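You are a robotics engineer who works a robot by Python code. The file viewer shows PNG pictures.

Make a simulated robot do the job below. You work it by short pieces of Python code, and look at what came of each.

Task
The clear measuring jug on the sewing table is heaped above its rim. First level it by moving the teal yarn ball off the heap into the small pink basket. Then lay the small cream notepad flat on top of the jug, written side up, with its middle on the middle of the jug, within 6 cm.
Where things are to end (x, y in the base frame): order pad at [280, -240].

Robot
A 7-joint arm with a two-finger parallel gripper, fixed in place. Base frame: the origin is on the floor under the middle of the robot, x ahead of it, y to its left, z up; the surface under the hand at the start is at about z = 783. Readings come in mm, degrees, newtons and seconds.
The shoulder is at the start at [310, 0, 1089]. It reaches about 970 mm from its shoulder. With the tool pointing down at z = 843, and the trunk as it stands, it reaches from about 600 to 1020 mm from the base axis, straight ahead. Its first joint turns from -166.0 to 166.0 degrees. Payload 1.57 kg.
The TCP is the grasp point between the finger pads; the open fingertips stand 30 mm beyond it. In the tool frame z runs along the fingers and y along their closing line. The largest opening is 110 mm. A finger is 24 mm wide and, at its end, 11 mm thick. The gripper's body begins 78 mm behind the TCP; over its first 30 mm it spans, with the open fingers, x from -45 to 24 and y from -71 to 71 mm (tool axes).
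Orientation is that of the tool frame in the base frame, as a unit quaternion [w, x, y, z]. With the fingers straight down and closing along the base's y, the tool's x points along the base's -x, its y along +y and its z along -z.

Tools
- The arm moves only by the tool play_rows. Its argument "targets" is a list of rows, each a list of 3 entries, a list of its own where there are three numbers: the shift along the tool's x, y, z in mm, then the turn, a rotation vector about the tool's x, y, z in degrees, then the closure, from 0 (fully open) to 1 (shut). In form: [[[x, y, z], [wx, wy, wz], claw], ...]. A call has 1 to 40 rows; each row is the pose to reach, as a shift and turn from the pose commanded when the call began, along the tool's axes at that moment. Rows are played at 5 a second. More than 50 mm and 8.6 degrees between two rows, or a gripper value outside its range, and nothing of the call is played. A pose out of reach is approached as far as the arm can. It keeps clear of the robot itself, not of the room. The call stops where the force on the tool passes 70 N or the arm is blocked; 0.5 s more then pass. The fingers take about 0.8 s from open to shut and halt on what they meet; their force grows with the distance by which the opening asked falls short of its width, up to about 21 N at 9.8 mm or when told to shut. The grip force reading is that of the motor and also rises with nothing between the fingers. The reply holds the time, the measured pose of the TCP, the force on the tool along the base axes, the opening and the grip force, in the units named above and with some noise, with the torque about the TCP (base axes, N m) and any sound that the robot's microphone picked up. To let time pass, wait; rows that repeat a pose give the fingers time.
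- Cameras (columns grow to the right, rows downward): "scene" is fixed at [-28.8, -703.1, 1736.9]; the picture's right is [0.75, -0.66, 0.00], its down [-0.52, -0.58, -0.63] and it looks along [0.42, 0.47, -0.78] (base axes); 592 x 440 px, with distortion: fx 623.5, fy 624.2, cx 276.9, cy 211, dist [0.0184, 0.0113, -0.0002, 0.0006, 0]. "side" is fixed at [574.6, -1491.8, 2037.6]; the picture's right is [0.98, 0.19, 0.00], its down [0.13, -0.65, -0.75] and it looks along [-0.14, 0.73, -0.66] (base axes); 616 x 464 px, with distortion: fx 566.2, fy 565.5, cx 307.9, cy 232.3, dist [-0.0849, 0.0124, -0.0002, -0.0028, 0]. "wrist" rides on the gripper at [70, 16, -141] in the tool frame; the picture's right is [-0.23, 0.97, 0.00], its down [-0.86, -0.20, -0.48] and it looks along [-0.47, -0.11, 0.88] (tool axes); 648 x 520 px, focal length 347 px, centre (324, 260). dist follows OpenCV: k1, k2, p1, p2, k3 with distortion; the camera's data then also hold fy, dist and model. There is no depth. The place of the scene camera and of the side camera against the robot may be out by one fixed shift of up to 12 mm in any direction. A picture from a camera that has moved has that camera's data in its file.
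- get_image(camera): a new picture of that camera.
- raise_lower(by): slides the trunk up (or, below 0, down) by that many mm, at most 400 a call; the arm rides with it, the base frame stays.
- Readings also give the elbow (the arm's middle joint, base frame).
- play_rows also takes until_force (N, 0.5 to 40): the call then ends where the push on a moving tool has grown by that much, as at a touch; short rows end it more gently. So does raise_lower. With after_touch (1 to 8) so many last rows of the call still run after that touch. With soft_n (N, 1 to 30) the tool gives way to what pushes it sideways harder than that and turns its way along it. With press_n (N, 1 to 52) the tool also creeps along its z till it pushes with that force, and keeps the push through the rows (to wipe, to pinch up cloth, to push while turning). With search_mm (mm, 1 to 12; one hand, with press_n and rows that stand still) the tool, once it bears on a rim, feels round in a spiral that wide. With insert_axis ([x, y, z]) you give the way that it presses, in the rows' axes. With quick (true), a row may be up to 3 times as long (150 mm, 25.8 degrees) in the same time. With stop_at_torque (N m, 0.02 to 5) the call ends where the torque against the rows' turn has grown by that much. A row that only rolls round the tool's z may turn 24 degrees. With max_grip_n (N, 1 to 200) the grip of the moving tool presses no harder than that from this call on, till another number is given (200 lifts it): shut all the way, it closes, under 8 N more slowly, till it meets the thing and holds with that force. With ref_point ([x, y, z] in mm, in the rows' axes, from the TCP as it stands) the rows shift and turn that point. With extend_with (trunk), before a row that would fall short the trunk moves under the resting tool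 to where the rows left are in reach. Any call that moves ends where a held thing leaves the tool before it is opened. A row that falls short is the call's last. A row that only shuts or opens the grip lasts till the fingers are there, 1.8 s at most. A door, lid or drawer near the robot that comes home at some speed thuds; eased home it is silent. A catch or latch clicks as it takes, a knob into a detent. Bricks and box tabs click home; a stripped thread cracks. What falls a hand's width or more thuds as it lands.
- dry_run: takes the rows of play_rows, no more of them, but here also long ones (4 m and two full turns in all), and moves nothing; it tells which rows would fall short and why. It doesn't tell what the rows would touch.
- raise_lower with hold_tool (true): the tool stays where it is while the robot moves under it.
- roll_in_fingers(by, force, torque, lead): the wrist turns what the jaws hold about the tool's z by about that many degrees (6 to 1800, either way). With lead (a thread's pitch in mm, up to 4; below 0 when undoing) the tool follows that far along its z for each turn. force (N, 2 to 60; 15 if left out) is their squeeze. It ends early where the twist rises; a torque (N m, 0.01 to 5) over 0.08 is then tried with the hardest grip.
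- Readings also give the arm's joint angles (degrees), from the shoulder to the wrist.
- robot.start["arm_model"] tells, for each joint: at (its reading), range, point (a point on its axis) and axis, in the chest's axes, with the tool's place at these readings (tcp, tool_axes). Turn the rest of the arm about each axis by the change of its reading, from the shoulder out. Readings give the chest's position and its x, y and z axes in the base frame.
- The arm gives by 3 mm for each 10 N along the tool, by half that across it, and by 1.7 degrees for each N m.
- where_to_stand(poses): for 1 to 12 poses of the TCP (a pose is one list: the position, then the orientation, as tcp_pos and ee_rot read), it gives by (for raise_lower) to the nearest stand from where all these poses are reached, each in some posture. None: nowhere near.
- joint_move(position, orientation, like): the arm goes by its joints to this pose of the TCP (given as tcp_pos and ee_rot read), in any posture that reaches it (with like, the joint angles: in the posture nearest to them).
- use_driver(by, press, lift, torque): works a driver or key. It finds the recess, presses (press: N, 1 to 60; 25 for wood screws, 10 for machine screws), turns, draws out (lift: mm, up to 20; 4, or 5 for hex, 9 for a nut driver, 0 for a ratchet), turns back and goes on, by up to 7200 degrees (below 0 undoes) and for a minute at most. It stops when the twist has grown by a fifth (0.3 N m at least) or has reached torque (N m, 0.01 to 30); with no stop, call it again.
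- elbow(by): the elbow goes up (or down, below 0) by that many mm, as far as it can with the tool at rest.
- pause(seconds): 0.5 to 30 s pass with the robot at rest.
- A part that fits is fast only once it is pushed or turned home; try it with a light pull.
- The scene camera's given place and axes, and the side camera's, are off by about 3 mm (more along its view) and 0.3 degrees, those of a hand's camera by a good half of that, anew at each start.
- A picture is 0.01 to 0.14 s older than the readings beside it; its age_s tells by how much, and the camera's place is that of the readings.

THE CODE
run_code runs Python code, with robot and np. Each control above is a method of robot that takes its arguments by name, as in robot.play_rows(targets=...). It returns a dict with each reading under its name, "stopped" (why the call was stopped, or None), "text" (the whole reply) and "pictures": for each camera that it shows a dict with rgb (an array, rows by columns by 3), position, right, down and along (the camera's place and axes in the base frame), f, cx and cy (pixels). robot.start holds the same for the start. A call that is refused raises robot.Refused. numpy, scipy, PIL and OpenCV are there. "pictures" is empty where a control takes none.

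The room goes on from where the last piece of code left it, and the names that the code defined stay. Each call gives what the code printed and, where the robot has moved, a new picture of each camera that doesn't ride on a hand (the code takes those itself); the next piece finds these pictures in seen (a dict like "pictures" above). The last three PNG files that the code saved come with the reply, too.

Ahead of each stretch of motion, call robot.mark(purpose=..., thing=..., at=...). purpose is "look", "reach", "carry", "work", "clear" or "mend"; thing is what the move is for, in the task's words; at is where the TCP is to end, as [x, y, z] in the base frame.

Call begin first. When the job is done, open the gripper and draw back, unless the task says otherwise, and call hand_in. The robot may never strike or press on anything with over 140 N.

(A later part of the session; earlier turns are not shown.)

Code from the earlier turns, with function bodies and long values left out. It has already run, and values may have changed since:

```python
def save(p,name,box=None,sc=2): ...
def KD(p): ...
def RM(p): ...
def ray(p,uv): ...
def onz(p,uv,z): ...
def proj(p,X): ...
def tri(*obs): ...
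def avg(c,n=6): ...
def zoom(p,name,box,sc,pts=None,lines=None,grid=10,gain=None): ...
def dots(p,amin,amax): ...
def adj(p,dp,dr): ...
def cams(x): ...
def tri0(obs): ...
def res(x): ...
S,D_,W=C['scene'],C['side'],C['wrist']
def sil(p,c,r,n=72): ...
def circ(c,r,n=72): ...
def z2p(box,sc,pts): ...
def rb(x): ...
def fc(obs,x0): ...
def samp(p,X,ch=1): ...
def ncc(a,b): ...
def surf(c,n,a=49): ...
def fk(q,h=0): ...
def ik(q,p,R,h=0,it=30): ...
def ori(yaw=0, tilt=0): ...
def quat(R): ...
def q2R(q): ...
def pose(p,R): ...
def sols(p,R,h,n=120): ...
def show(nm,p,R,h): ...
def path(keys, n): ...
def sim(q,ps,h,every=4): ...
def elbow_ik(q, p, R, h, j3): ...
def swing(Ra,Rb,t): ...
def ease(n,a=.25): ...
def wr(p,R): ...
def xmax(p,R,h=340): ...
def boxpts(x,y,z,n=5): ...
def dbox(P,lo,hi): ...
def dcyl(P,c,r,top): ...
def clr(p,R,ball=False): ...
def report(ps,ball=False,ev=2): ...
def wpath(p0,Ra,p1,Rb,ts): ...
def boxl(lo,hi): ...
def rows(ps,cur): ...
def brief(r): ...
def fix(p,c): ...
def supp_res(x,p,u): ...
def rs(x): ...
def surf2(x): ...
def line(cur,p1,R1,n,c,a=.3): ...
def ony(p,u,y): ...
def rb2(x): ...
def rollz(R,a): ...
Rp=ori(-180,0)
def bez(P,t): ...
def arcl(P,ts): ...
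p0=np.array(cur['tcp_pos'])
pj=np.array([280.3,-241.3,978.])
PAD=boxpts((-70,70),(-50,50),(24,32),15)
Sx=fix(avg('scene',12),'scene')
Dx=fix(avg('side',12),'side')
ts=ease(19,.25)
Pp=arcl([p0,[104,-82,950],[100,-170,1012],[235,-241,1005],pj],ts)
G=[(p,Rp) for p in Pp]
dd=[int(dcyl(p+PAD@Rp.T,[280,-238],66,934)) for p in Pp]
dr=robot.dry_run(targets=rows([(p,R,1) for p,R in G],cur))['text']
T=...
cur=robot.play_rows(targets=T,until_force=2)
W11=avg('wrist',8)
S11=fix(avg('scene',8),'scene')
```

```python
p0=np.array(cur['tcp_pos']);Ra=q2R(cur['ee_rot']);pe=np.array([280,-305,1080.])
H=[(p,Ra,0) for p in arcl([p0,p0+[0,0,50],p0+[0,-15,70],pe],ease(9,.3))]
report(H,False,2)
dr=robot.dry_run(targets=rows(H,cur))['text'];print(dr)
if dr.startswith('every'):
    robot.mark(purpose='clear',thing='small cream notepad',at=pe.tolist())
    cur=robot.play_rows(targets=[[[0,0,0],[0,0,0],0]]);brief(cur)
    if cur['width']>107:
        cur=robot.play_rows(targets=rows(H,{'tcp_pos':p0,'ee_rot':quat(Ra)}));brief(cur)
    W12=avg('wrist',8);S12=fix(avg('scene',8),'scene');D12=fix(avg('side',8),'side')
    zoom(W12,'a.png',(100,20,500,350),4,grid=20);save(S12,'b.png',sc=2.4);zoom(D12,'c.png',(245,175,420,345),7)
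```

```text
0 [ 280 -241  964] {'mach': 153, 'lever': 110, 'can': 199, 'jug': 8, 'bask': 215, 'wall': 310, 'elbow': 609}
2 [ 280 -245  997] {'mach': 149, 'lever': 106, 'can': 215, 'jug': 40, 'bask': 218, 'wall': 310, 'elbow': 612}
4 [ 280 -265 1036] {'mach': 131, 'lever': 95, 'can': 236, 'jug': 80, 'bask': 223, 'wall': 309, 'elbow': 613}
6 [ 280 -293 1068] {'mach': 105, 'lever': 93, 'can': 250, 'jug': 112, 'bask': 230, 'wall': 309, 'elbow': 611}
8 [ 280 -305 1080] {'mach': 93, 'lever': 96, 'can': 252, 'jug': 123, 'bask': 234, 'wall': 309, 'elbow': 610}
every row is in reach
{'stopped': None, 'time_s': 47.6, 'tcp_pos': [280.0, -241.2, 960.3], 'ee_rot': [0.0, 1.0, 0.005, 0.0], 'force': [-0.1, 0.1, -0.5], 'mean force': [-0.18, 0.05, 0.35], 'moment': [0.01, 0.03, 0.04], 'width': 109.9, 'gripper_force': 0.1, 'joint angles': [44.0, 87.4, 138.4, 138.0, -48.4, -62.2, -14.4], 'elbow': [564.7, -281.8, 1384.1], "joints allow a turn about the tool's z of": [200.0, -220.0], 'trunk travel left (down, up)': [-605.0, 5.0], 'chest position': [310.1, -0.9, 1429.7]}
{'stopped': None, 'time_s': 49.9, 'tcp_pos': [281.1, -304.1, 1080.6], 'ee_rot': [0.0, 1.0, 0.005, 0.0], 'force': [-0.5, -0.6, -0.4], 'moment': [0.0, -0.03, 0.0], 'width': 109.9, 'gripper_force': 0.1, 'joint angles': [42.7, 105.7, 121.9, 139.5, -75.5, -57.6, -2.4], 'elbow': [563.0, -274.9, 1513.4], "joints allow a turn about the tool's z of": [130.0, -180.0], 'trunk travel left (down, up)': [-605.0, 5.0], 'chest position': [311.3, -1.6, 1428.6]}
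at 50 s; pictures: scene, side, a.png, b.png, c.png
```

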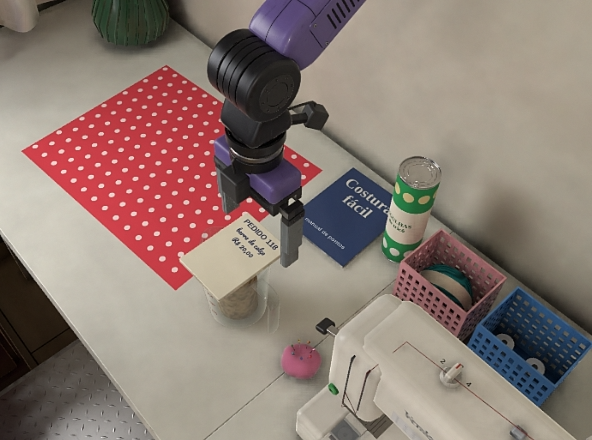

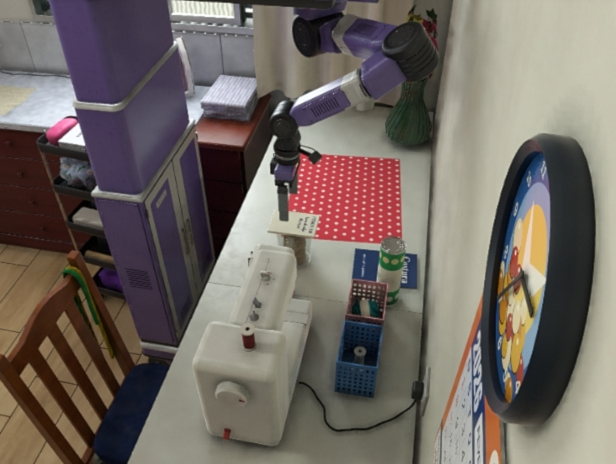

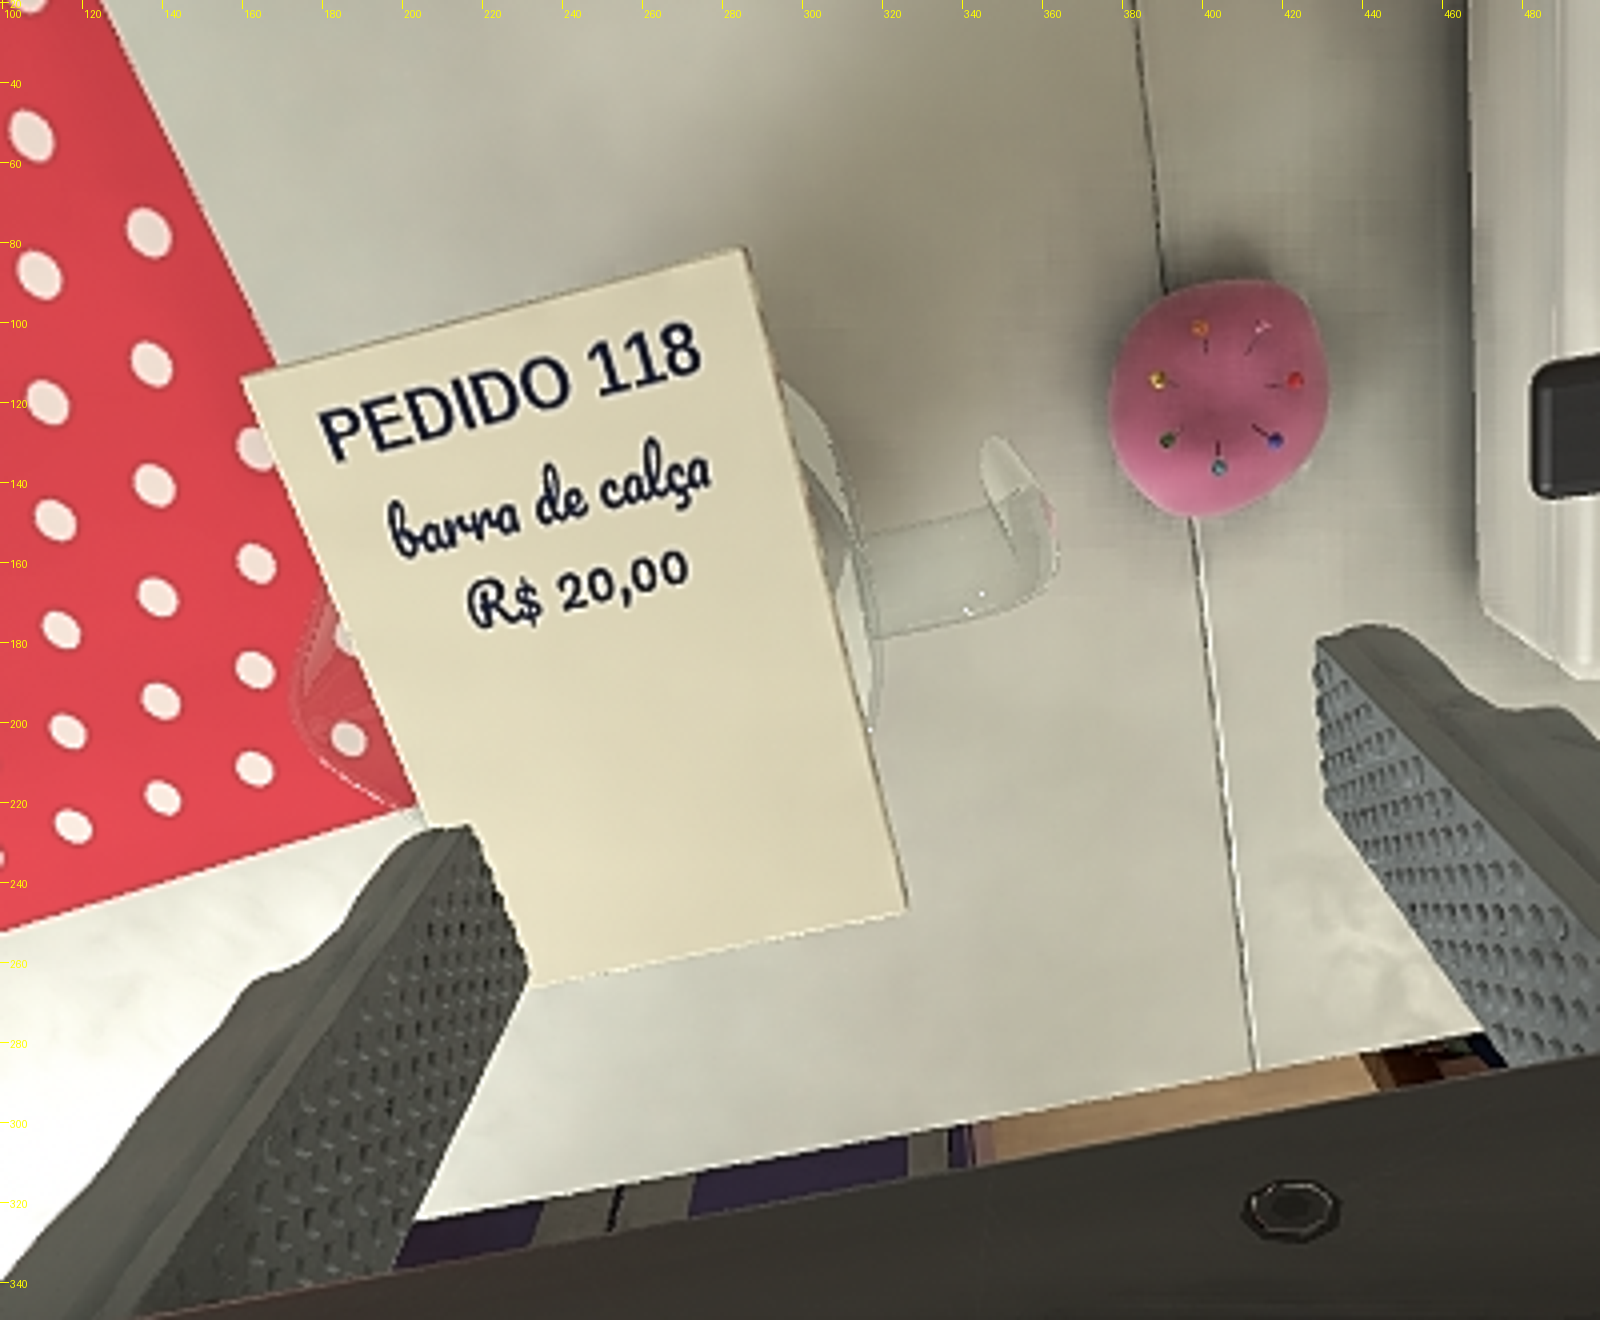

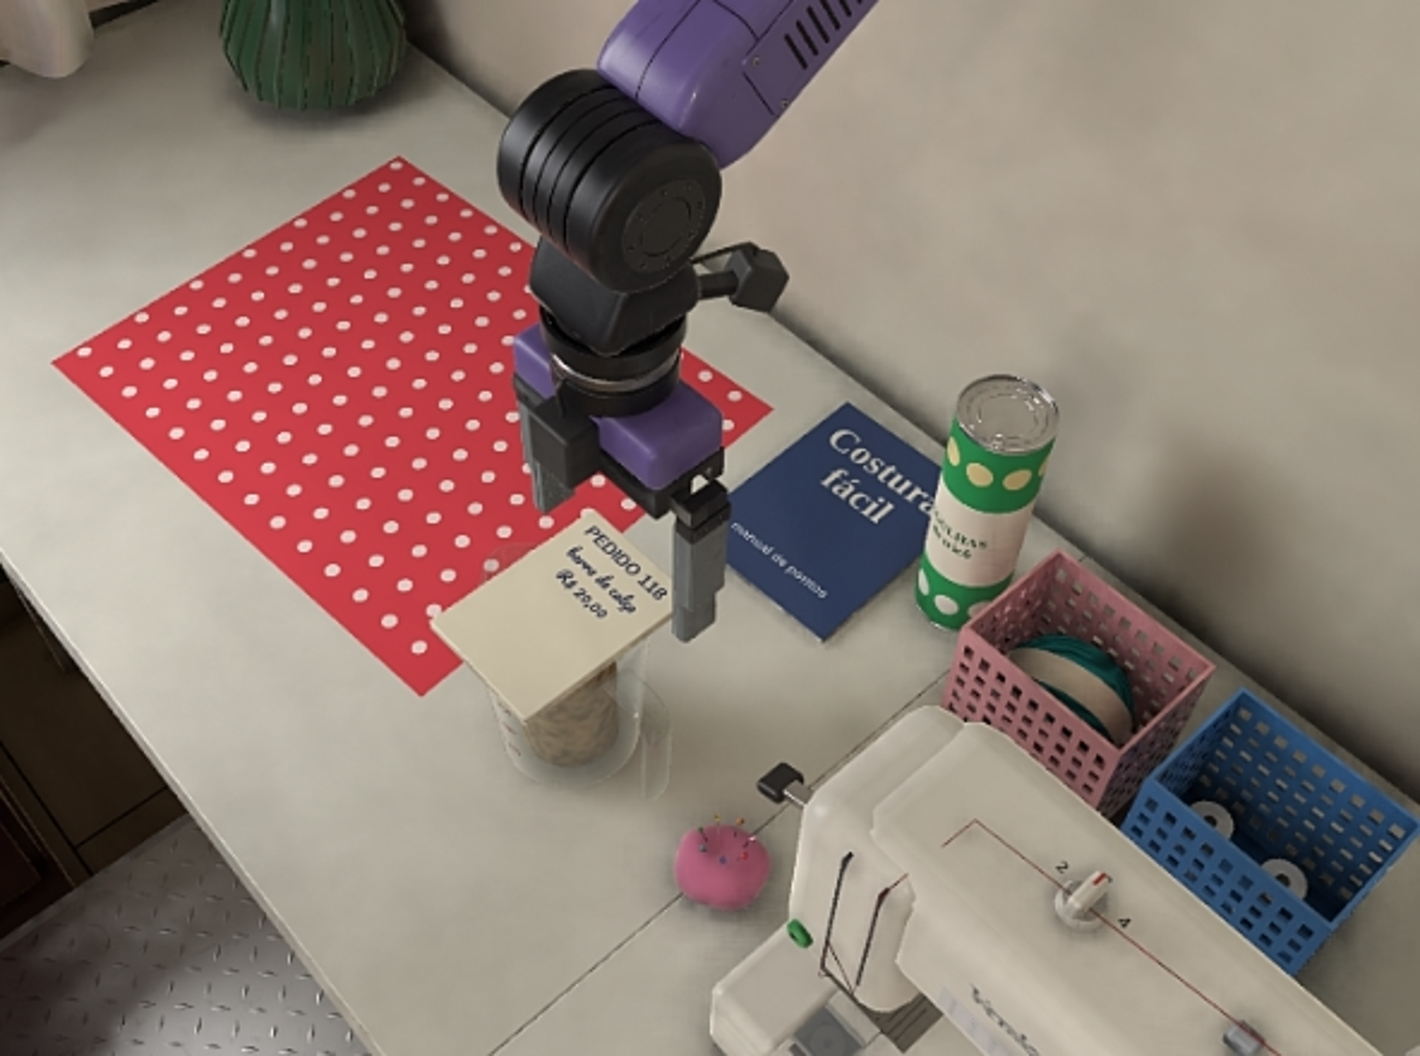

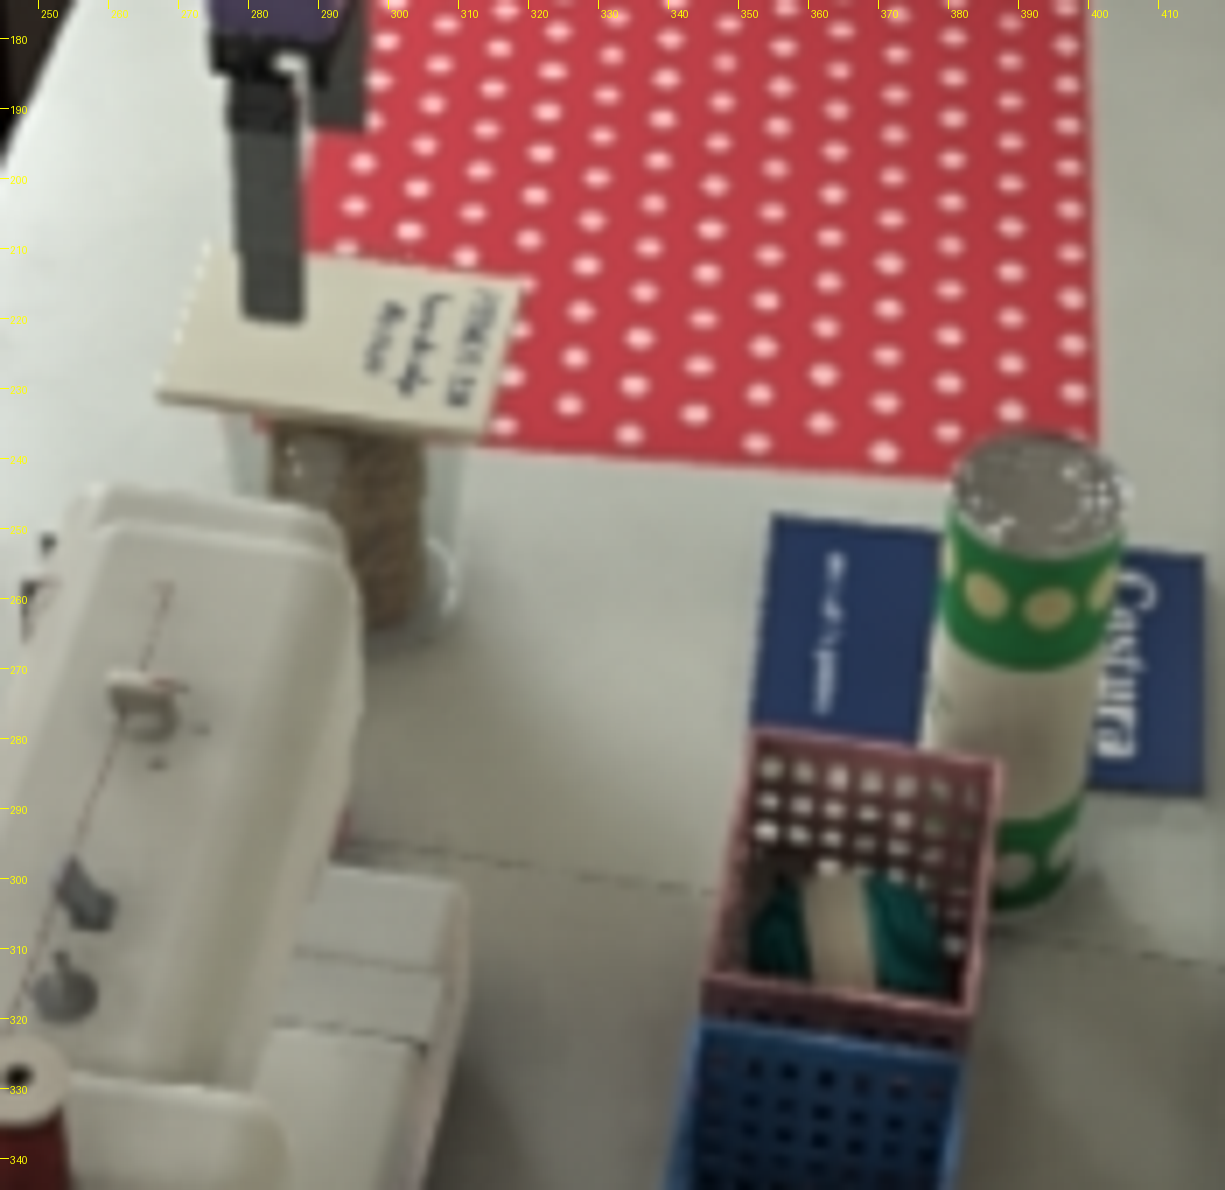

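```python
w=z2p((100,20),4,[(240,377),(742,248),(905,910),(531,988)]);dd=z2p((245,175),7,[(525,282),(481,428),(156,388),(205,243)])
X=np.array([tri((W12,a),(D12,b))[0] for a,b in zip(w,dd)]);print(X,X.mean(0))
```

```text
[[ 350.5 -190.7  933.2]
 [ 350.2 -291.2  936.7]
 [ 211.  -290.5  934.4]
 [ 212.  -201.2  940.6]] [ 280.925 -243.4    936.225]
at 50 s; pictures: none, as the robot has not moved
```

Request:
hand_in()

```text
Handed in.
```

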